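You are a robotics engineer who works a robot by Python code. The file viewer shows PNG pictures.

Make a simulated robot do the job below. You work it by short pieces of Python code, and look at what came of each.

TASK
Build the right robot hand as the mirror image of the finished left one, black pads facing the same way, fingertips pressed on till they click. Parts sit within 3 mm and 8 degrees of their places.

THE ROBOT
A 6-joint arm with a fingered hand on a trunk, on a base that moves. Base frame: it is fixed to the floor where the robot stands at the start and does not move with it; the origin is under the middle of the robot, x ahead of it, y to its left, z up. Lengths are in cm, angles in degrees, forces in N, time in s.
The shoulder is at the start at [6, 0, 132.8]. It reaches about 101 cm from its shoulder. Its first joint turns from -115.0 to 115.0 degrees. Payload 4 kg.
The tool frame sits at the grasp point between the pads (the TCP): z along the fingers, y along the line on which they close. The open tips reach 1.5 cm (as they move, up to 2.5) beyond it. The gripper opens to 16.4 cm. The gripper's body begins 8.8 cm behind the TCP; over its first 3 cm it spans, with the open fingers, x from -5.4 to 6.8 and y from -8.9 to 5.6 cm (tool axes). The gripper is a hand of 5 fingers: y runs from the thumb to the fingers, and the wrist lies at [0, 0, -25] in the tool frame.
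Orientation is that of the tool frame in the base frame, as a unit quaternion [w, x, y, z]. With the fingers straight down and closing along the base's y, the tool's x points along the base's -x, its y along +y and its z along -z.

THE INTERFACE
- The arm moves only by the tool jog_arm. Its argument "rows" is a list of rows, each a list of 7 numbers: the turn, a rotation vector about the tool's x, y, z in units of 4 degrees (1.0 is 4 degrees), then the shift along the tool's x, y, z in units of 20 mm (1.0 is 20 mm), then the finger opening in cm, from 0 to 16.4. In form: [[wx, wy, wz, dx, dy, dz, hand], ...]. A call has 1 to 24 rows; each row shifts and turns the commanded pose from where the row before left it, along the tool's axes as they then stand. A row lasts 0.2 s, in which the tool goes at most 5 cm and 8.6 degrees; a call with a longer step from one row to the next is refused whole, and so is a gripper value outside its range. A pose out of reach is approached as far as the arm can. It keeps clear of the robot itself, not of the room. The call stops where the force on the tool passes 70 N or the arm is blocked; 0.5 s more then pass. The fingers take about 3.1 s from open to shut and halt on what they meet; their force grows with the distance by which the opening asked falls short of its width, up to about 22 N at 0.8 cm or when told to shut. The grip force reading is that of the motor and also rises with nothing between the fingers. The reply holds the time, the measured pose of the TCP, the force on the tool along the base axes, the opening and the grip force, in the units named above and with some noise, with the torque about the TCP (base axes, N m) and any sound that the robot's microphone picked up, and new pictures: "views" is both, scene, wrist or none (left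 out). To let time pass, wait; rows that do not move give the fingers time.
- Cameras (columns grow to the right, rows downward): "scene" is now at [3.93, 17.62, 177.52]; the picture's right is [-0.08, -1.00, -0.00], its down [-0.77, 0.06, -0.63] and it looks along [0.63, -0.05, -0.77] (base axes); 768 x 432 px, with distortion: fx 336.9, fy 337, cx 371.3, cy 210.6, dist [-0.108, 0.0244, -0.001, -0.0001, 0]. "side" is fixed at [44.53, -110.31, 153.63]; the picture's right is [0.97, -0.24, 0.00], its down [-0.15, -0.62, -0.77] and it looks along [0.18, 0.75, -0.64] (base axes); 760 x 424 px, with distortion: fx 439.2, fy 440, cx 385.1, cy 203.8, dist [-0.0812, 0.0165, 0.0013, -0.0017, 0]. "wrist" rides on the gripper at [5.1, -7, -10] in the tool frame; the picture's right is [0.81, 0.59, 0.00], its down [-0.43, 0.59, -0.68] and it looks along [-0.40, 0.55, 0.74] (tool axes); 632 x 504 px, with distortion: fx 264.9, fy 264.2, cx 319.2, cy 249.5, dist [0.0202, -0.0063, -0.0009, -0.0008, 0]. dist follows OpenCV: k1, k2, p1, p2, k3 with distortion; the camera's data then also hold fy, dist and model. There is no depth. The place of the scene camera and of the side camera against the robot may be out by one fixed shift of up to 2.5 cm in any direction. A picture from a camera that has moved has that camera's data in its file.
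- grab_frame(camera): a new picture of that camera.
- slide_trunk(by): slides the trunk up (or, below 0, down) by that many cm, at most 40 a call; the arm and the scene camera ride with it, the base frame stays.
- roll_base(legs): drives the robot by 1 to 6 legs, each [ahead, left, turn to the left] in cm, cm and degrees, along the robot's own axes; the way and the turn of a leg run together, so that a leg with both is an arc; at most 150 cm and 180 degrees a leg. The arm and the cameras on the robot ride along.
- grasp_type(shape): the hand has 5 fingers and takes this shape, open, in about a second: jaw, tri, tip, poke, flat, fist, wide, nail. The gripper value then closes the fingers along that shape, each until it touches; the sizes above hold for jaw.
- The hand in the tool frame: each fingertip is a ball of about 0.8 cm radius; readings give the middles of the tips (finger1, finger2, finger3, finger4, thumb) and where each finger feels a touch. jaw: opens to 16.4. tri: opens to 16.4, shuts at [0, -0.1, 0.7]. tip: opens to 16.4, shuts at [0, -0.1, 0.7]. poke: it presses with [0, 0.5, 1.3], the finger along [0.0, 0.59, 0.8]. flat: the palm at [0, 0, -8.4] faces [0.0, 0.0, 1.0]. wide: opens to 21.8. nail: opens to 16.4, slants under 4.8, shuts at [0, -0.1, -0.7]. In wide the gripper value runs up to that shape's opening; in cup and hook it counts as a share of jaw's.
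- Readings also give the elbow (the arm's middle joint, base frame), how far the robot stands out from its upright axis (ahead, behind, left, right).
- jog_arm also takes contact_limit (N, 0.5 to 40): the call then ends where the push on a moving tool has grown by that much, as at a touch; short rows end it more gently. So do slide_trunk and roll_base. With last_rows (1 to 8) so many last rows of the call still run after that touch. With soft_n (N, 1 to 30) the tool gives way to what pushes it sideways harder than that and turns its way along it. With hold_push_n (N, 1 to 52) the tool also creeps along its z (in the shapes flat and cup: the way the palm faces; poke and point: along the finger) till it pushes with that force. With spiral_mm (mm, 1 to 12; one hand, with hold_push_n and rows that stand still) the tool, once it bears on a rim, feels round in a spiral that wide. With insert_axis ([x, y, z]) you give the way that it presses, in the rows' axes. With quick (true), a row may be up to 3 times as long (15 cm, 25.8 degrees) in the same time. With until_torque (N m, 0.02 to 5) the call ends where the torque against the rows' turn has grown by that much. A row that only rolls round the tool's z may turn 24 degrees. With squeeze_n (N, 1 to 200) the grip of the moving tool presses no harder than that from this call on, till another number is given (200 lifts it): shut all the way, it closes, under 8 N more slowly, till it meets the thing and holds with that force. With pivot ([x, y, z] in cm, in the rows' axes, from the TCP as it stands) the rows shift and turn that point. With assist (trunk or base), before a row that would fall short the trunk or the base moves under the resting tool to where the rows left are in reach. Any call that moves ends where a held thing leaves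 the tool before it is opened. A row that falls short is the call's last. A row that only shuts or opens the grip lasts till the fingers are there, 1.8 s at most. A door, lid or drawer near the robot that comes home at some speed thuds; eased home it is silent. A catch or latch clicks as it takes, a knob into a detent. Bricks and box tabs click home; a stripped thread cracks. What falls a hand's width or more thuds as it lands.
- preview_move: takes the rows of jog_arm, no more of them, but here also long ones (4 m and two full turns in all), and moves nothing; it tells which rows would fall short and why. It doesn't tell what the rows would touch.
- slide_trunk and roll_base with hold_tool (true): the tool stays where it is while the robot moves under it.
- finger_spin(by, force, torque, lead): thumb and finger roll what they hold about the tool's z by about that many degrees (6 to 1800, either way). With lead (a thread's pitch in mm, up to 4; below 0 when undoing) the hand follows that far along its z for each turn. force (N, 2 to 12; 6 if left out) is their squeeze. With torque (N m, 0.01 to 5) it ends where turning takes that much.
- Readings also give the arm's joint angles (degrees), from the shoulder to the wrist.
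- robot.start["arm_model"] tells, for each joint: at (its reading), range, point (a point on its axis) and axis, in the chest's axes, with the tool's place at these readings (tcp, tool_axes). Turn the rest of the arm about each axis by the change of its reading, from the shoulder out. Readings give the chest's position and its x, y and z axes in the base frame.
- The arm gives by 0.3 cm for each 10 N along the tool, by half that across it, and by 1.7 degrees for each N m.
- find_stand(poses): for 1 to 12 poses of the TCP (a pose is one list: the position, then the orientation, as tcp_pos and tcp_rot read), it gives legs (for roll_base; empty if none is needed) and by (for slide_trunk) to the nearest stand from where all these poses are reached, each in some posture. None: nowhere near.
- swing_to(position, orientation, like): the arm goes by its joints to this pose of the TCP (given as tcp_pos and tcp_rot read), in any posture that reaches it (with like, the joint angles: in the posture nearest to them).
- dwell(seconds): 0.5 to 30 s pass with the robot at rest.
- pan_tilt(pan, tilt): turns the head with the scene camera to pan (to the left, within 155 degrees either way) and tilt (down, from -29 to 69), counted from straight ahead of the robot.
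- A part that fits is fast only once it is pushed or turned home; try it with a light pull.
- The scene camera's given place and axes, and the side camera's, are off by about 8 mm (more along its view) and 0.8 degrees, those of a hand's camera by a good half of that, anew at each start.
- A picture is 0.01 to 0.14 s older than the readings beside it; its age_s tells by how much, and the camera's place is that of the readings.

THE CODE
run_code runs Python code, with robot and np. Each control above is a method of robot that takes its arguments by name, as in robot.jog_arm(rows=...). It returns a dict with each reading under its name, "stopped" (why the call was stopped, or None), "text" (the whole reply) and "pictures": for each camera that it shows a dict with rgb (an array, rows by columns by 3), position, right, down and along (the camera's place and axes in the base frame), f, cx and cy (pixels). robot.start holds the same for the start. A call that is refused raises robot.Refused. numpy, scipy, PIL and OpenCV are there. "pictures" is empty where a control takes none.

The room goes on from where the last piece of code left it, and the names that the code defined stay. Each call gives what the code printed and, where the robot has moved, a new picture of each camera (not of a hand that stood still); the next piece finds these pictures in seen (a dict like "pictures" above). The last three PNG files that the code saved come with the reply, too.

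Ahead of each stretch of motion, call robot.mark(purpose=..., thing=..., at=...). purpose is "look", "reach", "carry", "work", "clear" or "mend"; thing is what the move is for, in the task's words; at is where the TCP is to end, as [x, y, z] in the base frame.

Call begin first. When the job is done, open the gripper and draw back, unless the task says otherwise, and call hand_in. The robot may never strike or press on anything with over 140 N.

Request:
begin()

```text
The code runs in /workdir/runs/start0.
t: 0.0
tcp_pos: [28.79, -38.63, 110.27]
tcp_rot: [0.0, -0.001, 1.0, 0.0]
contact_force: [0.0, -0.2, -0.7]
torque: [-0.02, 0.02, 0.0]
width: 16.4
grasp_force: 0.0
shape: jaw
fingertips: [[8.5, -2.82, 0.73], [5.32, 7.28, 0.68], [-5.32, 7.4, 0.67], [-8.49, -2.8, 0.71], [-0.02, -9.01, 0.66]]
joint angles: [59.3, 21.3, 0.0, 119.9, 0.0, 38.8, -149.3]
elbow: [14.47, -14.08, 164.38]
trunk travel left (down, up): [-85.6, 13.4]
robot x, y, heading: [-0.06, -0.14, -0.1]
stands out: [38.6, 30.8, 30.8, 48.5]
chest position: [0.05, -0.03, 132.82]
chest axes: [[1.0, 0.0, -0.0005], [0.0, 1.0, 0.0006], [0.0005, -0.0006, 1.0]]
head pan, tilt: [-4.8, 50.7]
at 0 s; pictures: scene, wrist, side
```

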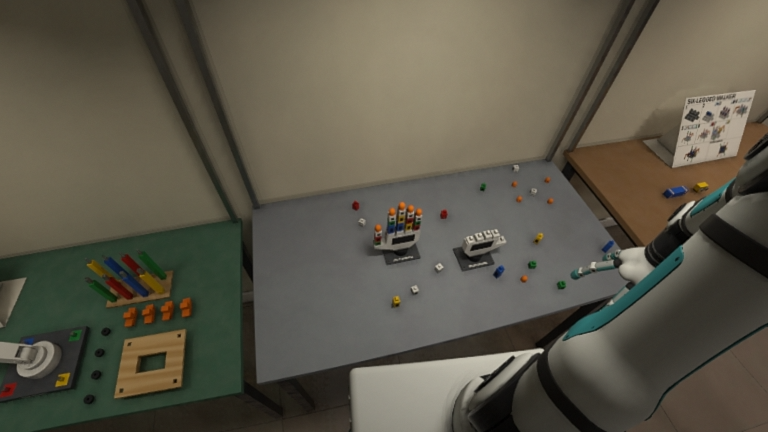

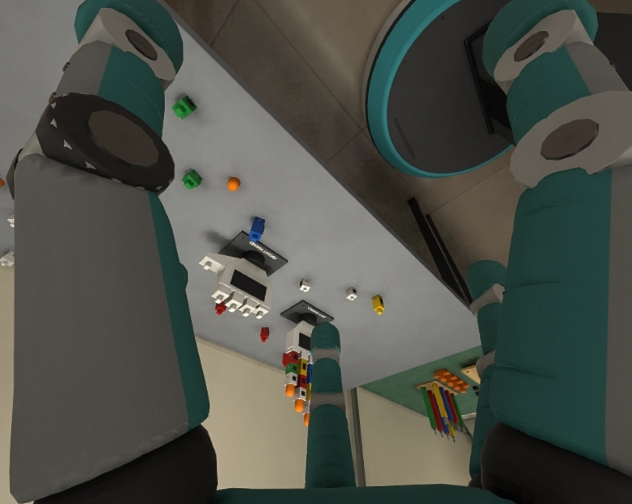

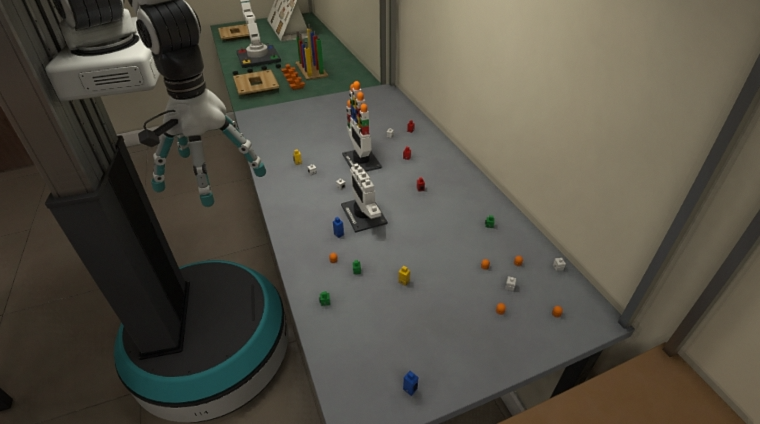

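```python
import numpy as np, cv2
from PIL import Image
print(robot.start.keys())
P=robot.start['pictures']
for k,v in P.items():
    print(k,{a:(b if a!='rgb' else b.shape) for a,b in v.items()})
print(robot.start['arm_model'])
def crop(img,x0,y0,x1,y1,s,name):
    c=img[y0:y1,x0:x1]
    c=cv2.resize(c,None,fx=s,fy=s,interpolation=cv2.INTER_CUBIC)
    Image.fromarray(c).save(name)
crop(P['scene']['rgb'],340,150,640,320,5,'a.png')
crop(P['side']['rgb'],280,70,600,410,4,'b.png')
crop(P['wrist']['rgb'],160,200,420,450,5,'c.png')
```

```text
dict_keys(['stopped', 'text', 't', 'tcp_pos', 'tcp_rot', 'contact_force', 'torque', 'width', 'grasp_force', 'shape', 'fingertips', 'joint angles', 'elbow', 'trunk travel left (down, up)', 'robot x, y, heading', 'stands out', 'chest position', 'chest axes', 'head pan, tilt', 'pictures', 'arm_model'])
scene {'position': array([  3.93,  17.62, 177.52]), 'right': array([-8.320e-02, -9.965e-01, -5.000e-04]), 'down': array([-0.7717,  0.0647, -0.6327]), 'along': array([ 0.6306, -0.0522, -0.7744]), 'f': 336.9, 'cx': 371.3, 'cy': 210.6, 'fy': 337.0, 'dist': array([-1.08e-01,  2.44e-02, -1.00e-03, -1.00e-04,  0.00e+00]), 'model': 'radial', 'age_s': 0.044, 'rgb': (432, 768, 3)}
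wrist {'position': array([ 23.94, -45.56, 120.22]), 'right': array([-8.077e-01,  5.895e-01, -5.000e-04]), 'down': array([0.4331, 0.594 , 0.6779]), 'along': array([ 0.4   ,  0.5474, -0.7351]), 'f': 264.9, 'cx': 319.2, 'cy': 249.5, 'fy': 264.2, 'dist': array([ 0.0202, -0.0063, -0.0009, -0.0008,  0.    ]), 'model': 'radial', 'age_s': 0.028, 'rgb': (504, 632, 3)}
side {'position': array([  44.53, -110.31,  153.63]), 'right': array([ 0.9717, -0.2363,  0.    ]), 'down': array([-0.1508, -0.6201, -0.7699]), 'along': array([ 0.1819,  0.7481, -0.6382]), 'f': 439.2, 'cx': 385.1, 'cy': 203.8, 'fy': 440.0, 'dist': array([-0.0812,  0.0165,  0.0013, -0.0017,  0.    ]), 'model': 'radial', 'age_s': 0.039, 'rgb': (424, 760, 3)}
{'at': [59.34, 21.3, 0.0, 119.88, -0.01, 38.83, -149.33], 'range': [[-112.0, 112.0], [-18.0, 155.0], [0.0, 0.0], [2.0, 147.0], [-164.0, 164.0], [-81.0, 81.0], [-172.0, 172.0]], 'point': [[5.94, 0.07, -9.96], [5.93, 0.07, 0.04], [7.89, -3.23, 9.9], [14.3, -14.05, 31.5], [19.99, -23.64, 23.87], [28.79, -38.48, 2.47], [28.79, -38.48, -4.53]], 'axis': [[0.0005, -0.0006, -1.0], [0.8602, 0.51, 0.0002], [0.0, 0.0, 0.0], [0.8602, 0.51, 0.0002], [0.3201, -0.5397, -0.7786], [0.8601, 0.5101, 0.0001], [0.0004, -0.0005, -1.0]], 'slides': [False, False, False, False, False, False, False], 'tcp': [28.8, -38.49, -22.53], 'tool_axes': [[-1.0, 0.0, -0.0004], [0.0, 1.0, -0.0005], [0.0004, -0.0005, -1.0]]}
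at 0 s; pictures: a.png, b.png, c.png
```

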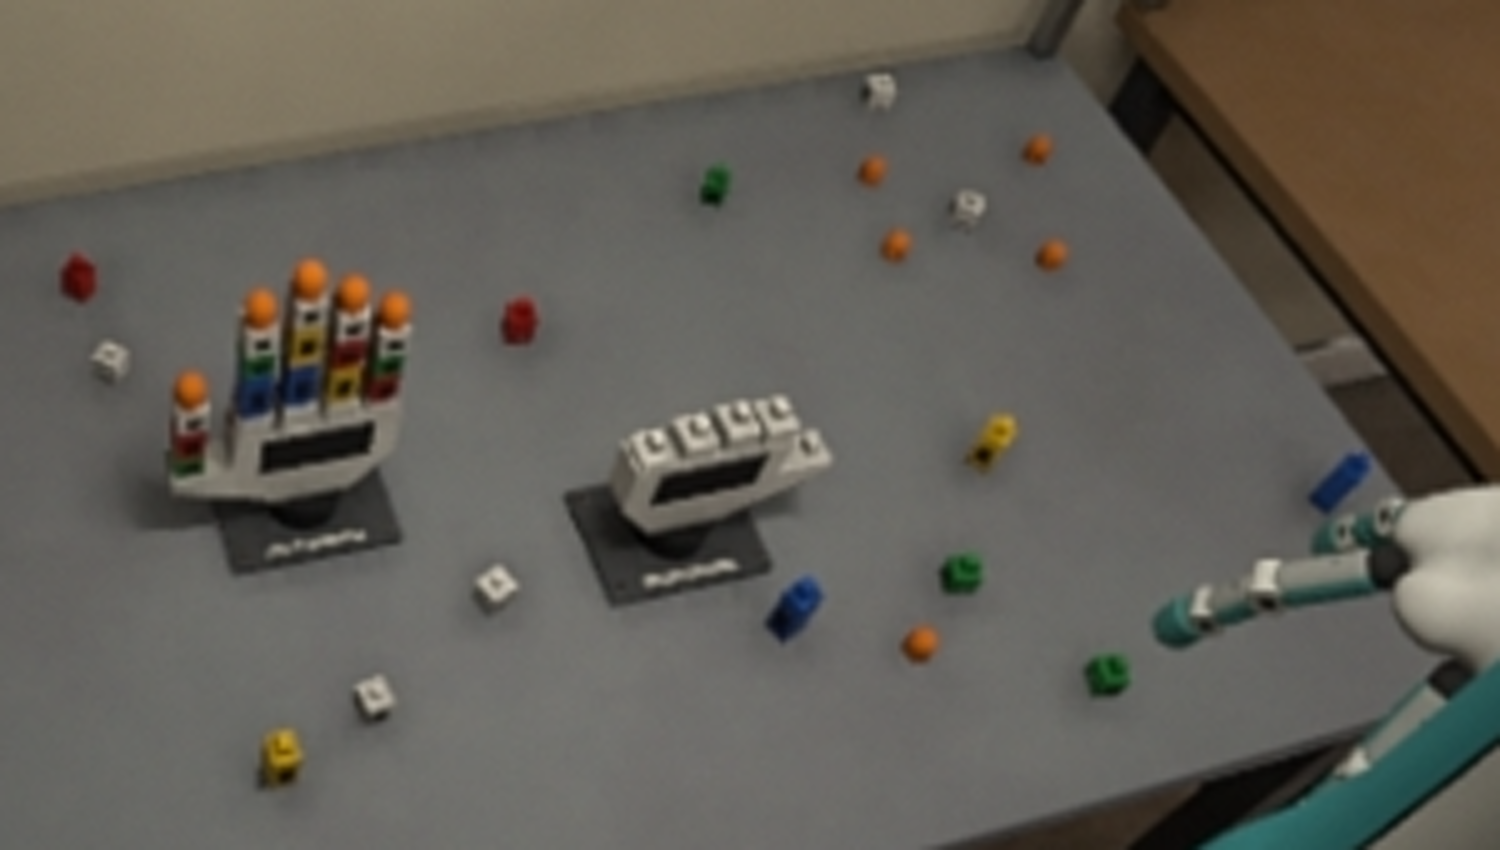

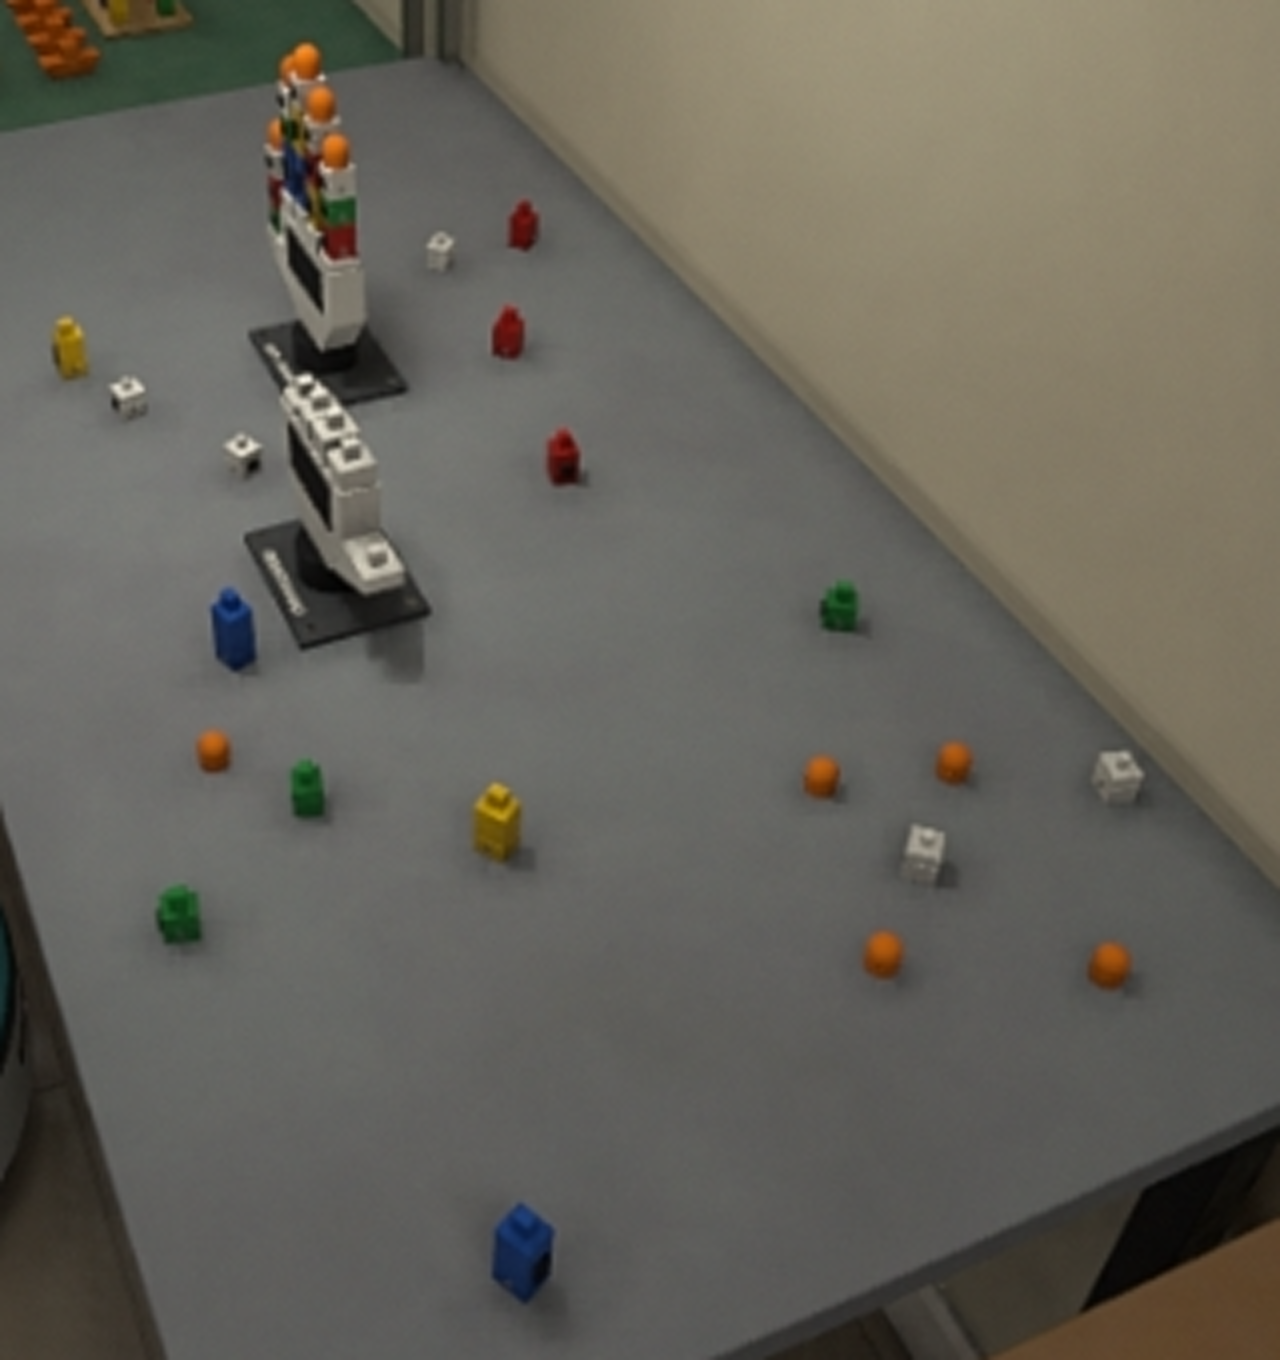

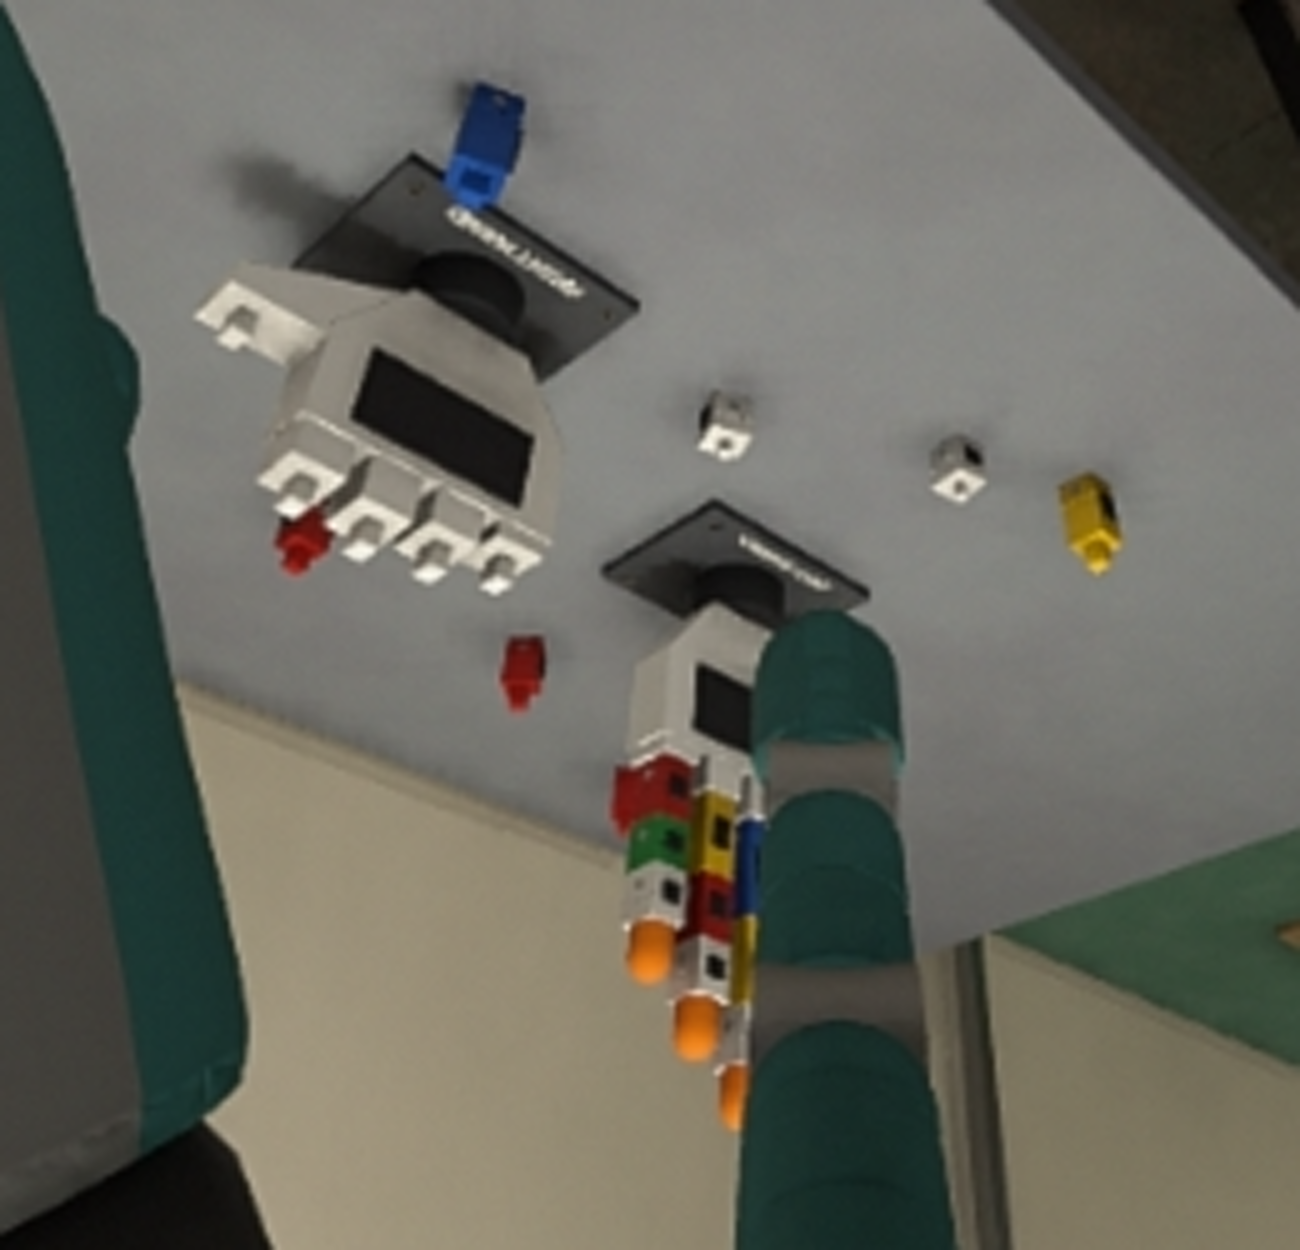

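```python
import time
r=robot.grab_frame(camera='scene')
print(r.keys(), r['text'])
def avg(cam,n=8):
    ims=[];
    for i in range(n):
        p=robot.grab_frame(camera=cam)['pictures'][cam]
        ims.append(p['rgb'].astype(np.float32))
    p=dict(p); p['avg']=np.mean(ims,0); p['std']=np.std(ims,0).mean()
    p['rgb']=np.clip(p['avg']+0.5,0,255).astype(np.uint8)
    return p
t0=time.time()
S0={c:avg(c,12) for c in ['scene','side','wrist']}
print(time.time()-t0,[S0[c]['std'] for c in S0])
def crop(img,x0,y0,x1,y1,s,name=None,gain=1.0,gamma=1.0):
    c=img[y0:y1,x0:x1].astype(np.float32)
    c=cv2.resize(c,None,fx=s,fy=s,interpolation=cv2.INTER_LANCZOS4)
    c=255*np.clip(c*gain/255,0,1)**gamma
    c=c.astype(np.uint8)
    if name: Image.fromarray(c).save(name)
    return c
crop(S0['scene']['avg'],345,190,515,315,9,'a.png',1.2,0.8)
crop(S0['side']['avg'],285,70,435,245,8,'b.png',1.2,0.8)
crop(S0['scene']['avg'],470,155,625,300,9,'c.png',1.2,0.8)
```

```text
dict_keys(['stopped', 'text', 'taken', 'pictures']) taken
22.39151668548584 [np.float32(0.716486), np.float32(0.71650183), np.float32(3.9614127)]
at 0 s; pictures: a.png, b.png, c.png
```

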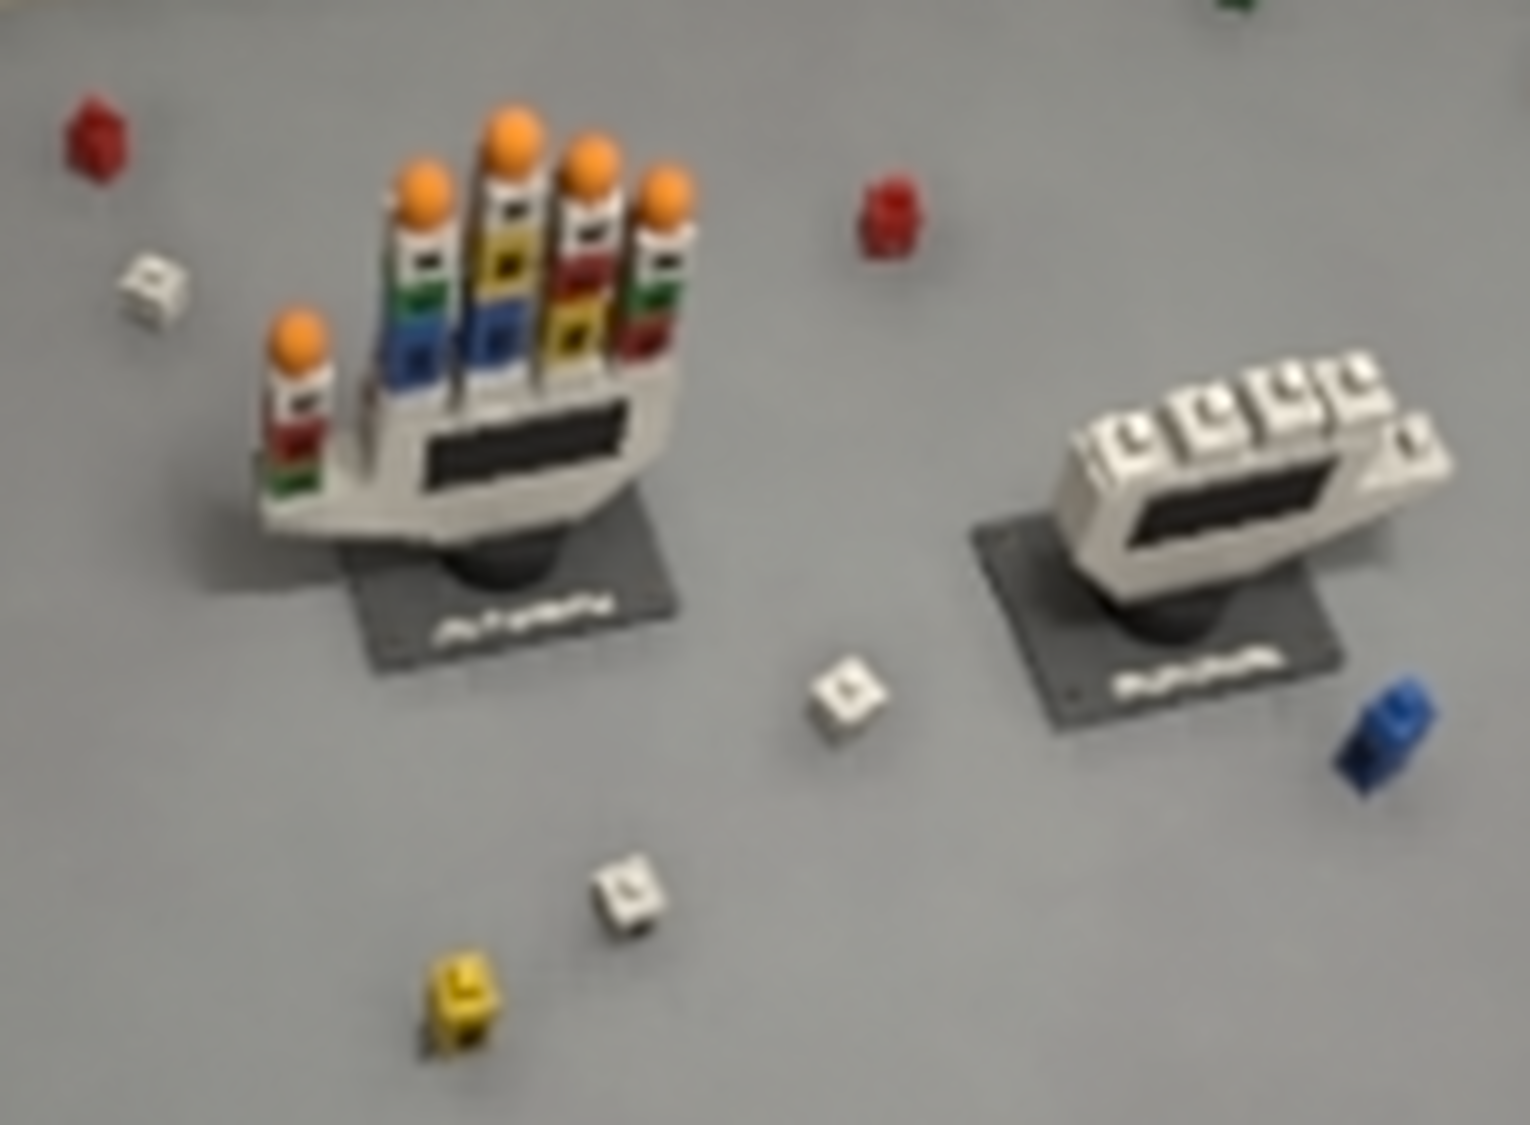

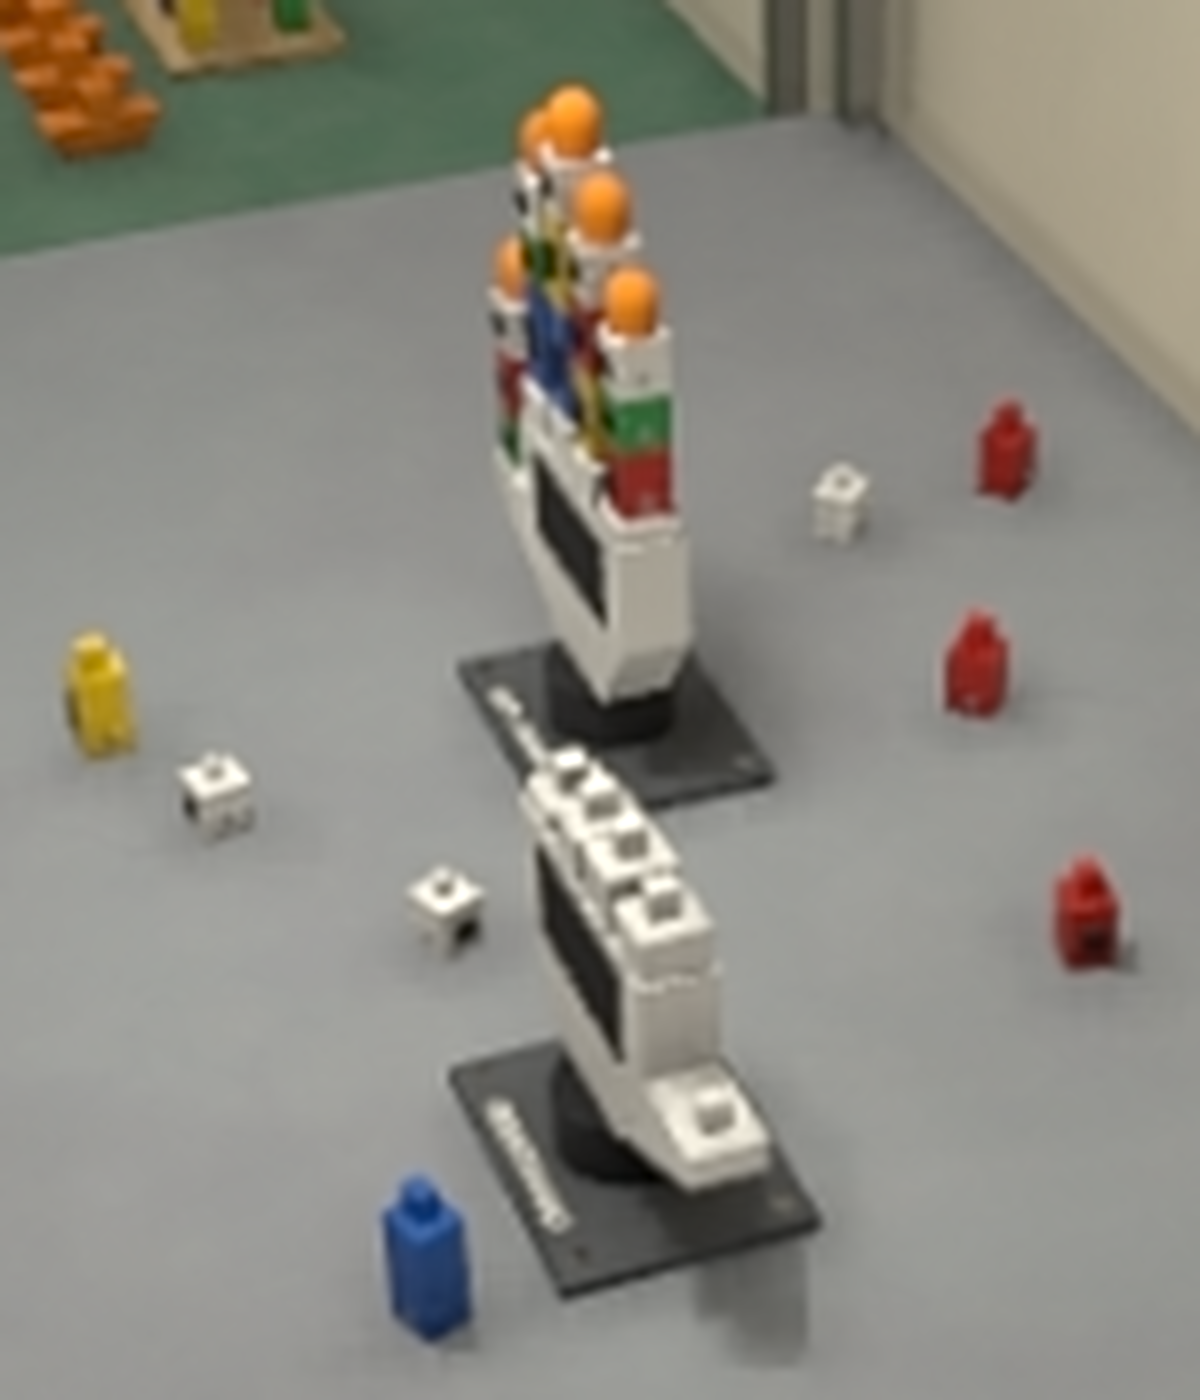

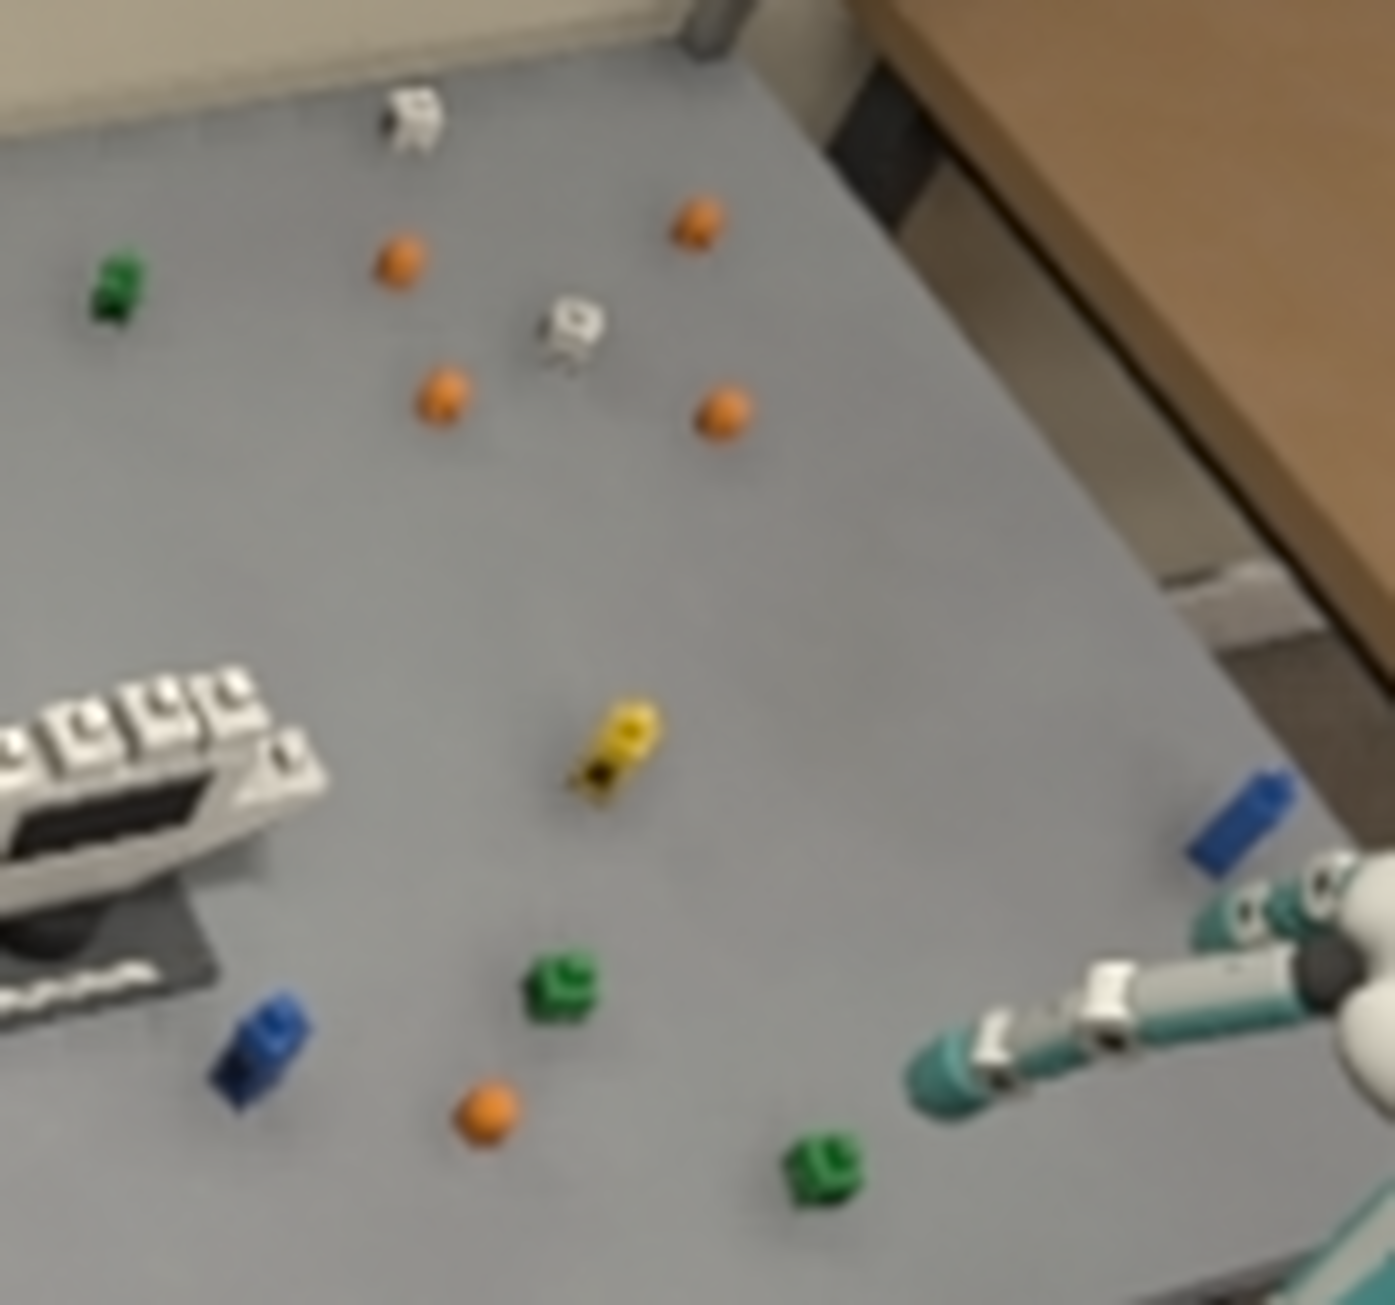

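```python
from scipy.spatial.transform import Rotation as Rot
from scipy.optimize import least_squares
def camR(p):
    R=np.array([p['right'],p['down'],p['along']],float)
    u,s,vt=np.linalg.svd(R); return u@vt   # world->cam
def K_(p): return np.array([[p['f'],0,p['cx']],[0,p['fy'],p['cy']],[0,0,1.]])
def proj(p,X):
    X=np.atleast_2d(np.asarray(X,float)); c=(X-p['position'])@camR(p).T
    x=c[:,0]/c[:,2]; y=c[:,1]/c[:,2]; k1,k2,p1,p2,k3=p['dist']; r2=x*x+y*y
    d=1+k1*r2+k2*r2*r2+k3*r2**3
    xd=x*d+2*p1*x*y+p2*(r2+2*x*x); yd=y*d+p1*(r2+2*y*y)+2*p2*x*y
    return np.c_[p['f']*xd+p['cx'],p['fy']*yd+p['cy']]
def ray(p,uv):
    uv=np.atleast_2d(np.asarray(uv,float))
    n=cv2.undistortPointsIter(uv.reshape(-1,1,2),K_(p),np.array(p['dist'],float),None,None,(3,50,1e-9)).reshape(-1,2)
    d=np.c_[n,np.ones(len(n))]@camR(p); return d/np.linalg.norm(d,axis=1,keepdims=True)
def onz(p,uv,z):
    d=ray(p,uv); t=(z-p['position'][2])/d[:,2]; return p['position']+d*t[:,None]
def tri(obs):
    A=np.zeros((3,3));b=np.zeros(3)
    for p,uv in obs:
        d=ray(p,uv)[0]; M=np.eye(3)-np.outer(d,d); A+=M; b+=M@p['position']
    X=np.linalg.solve(A,b)
    return X,[np.round(proj(p,X)[0]-uv,1) for p,uv in obs]
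def cuv(x,y,x0,y0,s): return ((x+0.5)/s-0.5+x0,(y+0.5)/s-0.5+y0)
sc=lambda x,y:cuv(x,y,340,150,5); sd=lambda x,y:cuv(x,y,280,70,4)
pts={'redA':(sc(78,279),sd(523,228)),'whiteA':(sc(110,360),sd(440,251)),'redC':(sc(520,322),sd(563,459)),
'yelA':(sc(282,758),sd(69,350)),'whiteB':(sc(375,697),sd(128,397)),'whiteC':(sc(496,587),sd(243,456)),
'blueA':(sc(795,609),sd(233,631)),'orA':(sc(920,643),sd(213,751)),'grA':(sc(962,573),sd(308,790)),'grB':(sc(1108,675),sd(179,915)),
'yelB':(sc(992,442),sd(497,824)),'blueB':(sc(1339,482),sd(523,1253)),'grC':(sc(715,186),sd(840,607)),'orB':(sc(896,245),sd(822,777)),
'orC':(sc(873,171),sd(954,763)),'orD':(sc(1052,255),sd(883,955)),'orE':(sc(1038,149),sd(1110,965)),'whiteD':(sc(967,208),sd(925,854)),'whiteE':(sc(879,91),sd(1118,777)),
'Lmid':(sc(310,277),sd(307,61)),'Lring':(sc(353,292),sd(320,105)),'Llit':(sc(394,309),sd(336,152))}
for k,(a,b) in pts.items():
    X,e=tri([(S0['scene'],a),(S0['side'],b)]); print(k,np.round(X,1),e)
crop(S0['wrist']['avg'],0,0,632,504,2,'a.png',1.2,0.8)
crop(S0['wrist']['avg'],165,160,400,435,5,'b.png',1.2,0.8)
```

```text
redA [85.4 16.7 79. ] [array([0.8, 3.7]), array([ 2.9, -3. ])]
whiteA [77.6 14.8 78.9] [array([0.9, 3.8]), array([ 3.1, -2.9])]
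redC [ 78.7 -15.9  79.1] [array([0.8, 3.1]), array([ 3.1, -2.8])]
yelA [45.9  6.1 79.1] [array([1.2, 3.6]), array([ 3.2, -2.1])]
whiteB [49.7 -0.4 78.5] [array([1.3, 3.7]), array([ 3.4, -2.3])]
whiteC [56.9 -9.7 78.6] [array([1.2, 3.5]), array([ 3.4, -2.5])]
blueA [ 53.  -29.1  79.6] [array([1.2, 2.8]), array([ 3.3, -2.2])]
orA [ 50.4 -37.5  78.2] [array([1.3, 2.7]), array([ 3.5, -2.3])]
grA [ 55.2 -42.2  78.5] [array([1.2, 2.5]), array([ 3.4, -2.3])]
grB [ 46.7 -49.5  78.5] [array([1.3, 2.3]), array([ 3.4, -2.1])]
yelB [ 64.8 -47.9  79.4] [array([1. , 2.6]), array([ 3.6, -2.7])]
blueB [ 59.  -72.9  79.7] [array([1.1, 2. ]), array([ 3.6, -2.5])]
grC [ 91.5 -35.   78.9] [array([0.6, 2.7]), array([ 3.2, -2.9])]
orB [ 84.5 -48.1  78.4] [array([0.7, 2.5]), array([ 3.4, -2.9])]
orC [ 92.5 -49.   78.5] [array([0.5, 2.4]), array([ 3.3, -2.9])]
orD [ 82.5 -60.8  78.4] [array([0.7, 2.4]), array([ 3.6, -3. ])]
orE [ 93.9 -64.5  78.5] [array([0.5, 2.3]), array([ 3.6, -3. ])]
whiteD [ 87.5 -55.2  78.9] [array([0.6, 2.5]), array([ 3.5, -3. ])]
whiteE [101.3 -52.7  78.9] [array([0.4, 2.5]), array([ 3.5, -3.1])]
Lmid [ 64.9   3.5 102.2] [array([1. , 4.4]), array([ 3.3, -3.4])]
Lring [ 65.3   0.7 100.1] [array([1. , 4.4]), array([ 3.4, -3.4])]
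Llit [65.7 -2.1 97.8] [array([1. , 4.1]), array([ 3.3, -3.2])]
at 0 s; pictures: a.png, b.png
```

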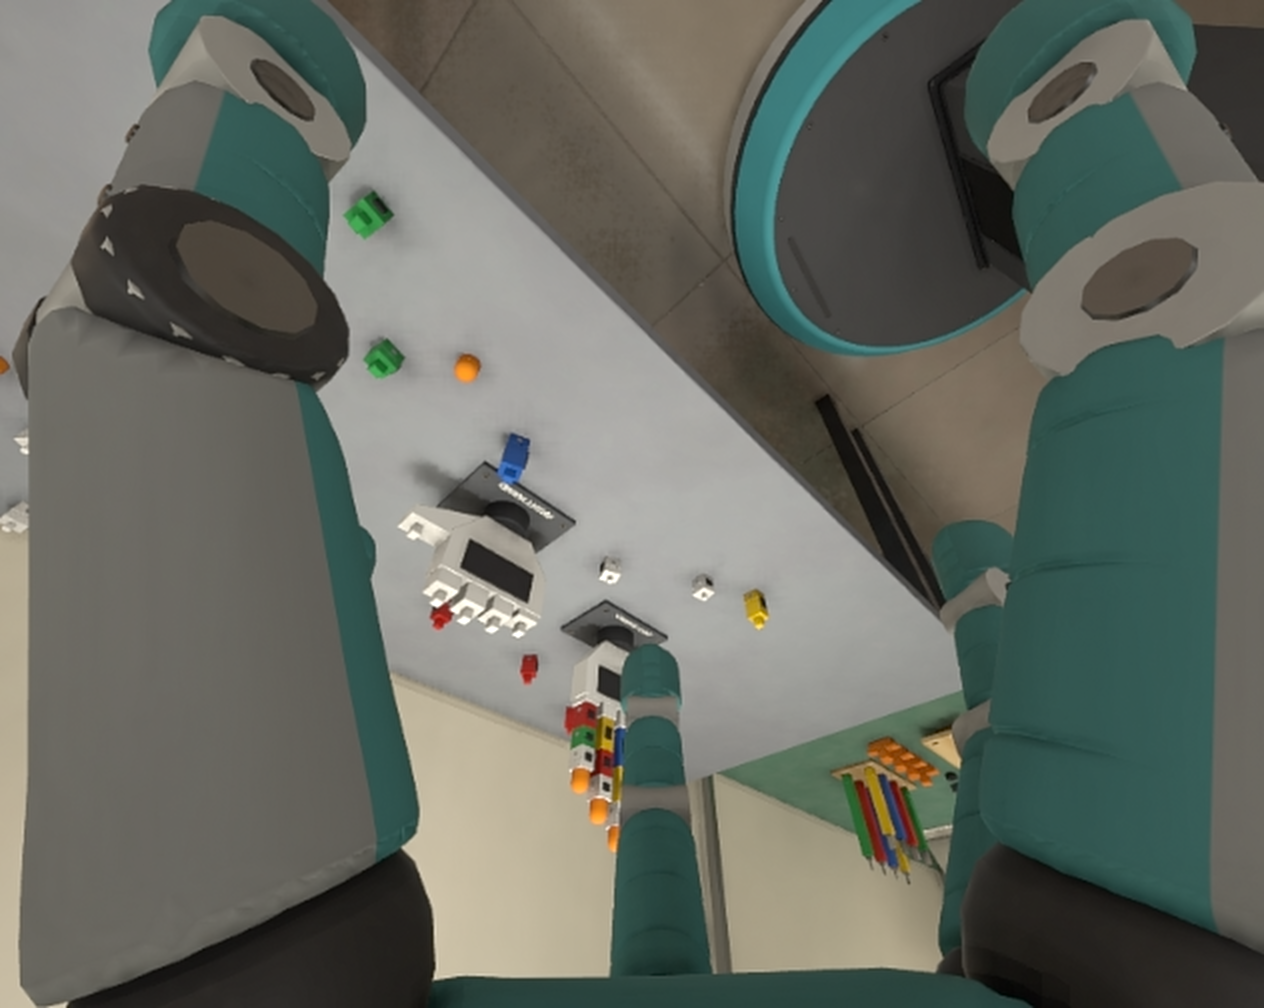

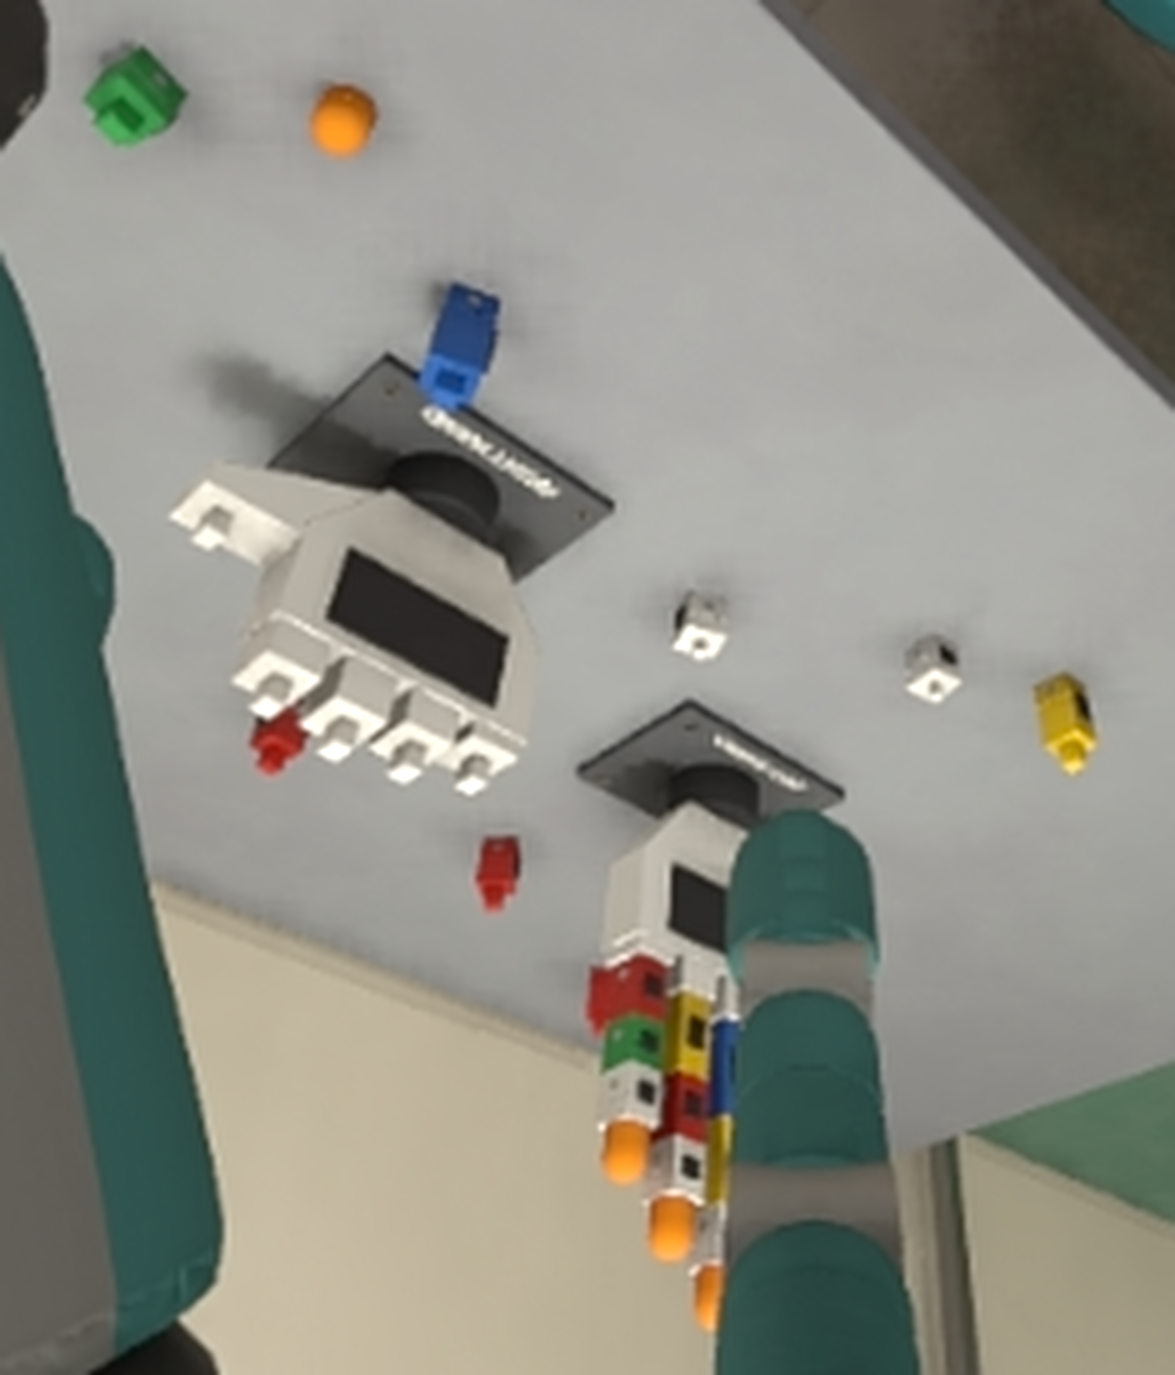

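```python
print('scene table corners',np.round(onz(S0['scene'],[(252,209),(257,383),(550,160),(625,293),(400,352)],77.2),1))
print('side table edge',np.round(onz(S0['side'],[(236,110),(265,240),(290,325),(322,423),(393,85),(632,328),(465,407)],77.2),1))
print('wrist table edge',np.round(onz(S0['wrist'],[(185,32),(300,150),(470,305)],77.2),1))
def qdown(yaw):  # yaw = heading of tool y axis in base (deg)
    a=np.radians(yaw); y=np.array([np.cos(a),np.sin(a),0]); z=np.array([0,0,-1.]); x=np.cross(y,z)
    return np.c_[x,y,z]
def R2q(R):
    q=Rot.from_matrix(R).as_quat(); return [float(q[3]),float(q[0]),float(q[1]),float(q[2])]
def q2R(q): return Rot.from_quat([q[1],q[2],q[3],q[0]]).as_matrix()
far=[(101.3,-52.7,79),(93.9,-64.5,79),(85.4,16.7,80),(59,-72.9,81),(45.9,6.1,80),(46.7,-49.5,79),(53,-29,81),(64,-20,108),(64,-30,90)]
r=robot.find_stand(poses=[list(p)+R2q(qdown(0)) for p in far]); print(r['text'])
crop(S0['side']['avg'],20,0,330,424,3,'a.png',1.6,0.7)
crop(S0['scene']['avg'],230,140,768,432,3,'b.png',1.3,0.7)
```

```text
scene table corners [[ 90.3  57.3  77.2]
 [ 26.3  47.8  77.2]
 [108.4 -72.6  77.2]
 [ 42.4 -71.8  77.2]
 [ 32.    7.   77.2]]
side table edge [[ 25.2  45.7  77.2]
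 [ 33.9 -27.3  77.2]
 [ 38.1 -54.   77.2]
 [ 41.8 -75.6  77.2]
 [ 87.4  52.3  77.2]
 [106.9 -72.2  77.2]
 [ 66.8 -78.8  77.2]]
wrist table edge [[ 39.1 -53.2  77.2]
 [ 36.8 -33.3  77.2]
 [ 26.3  27.3  77.2]]
legs: None
by: None
at 0 s; pictures: scene, wrist, side, a.png, b.png
```

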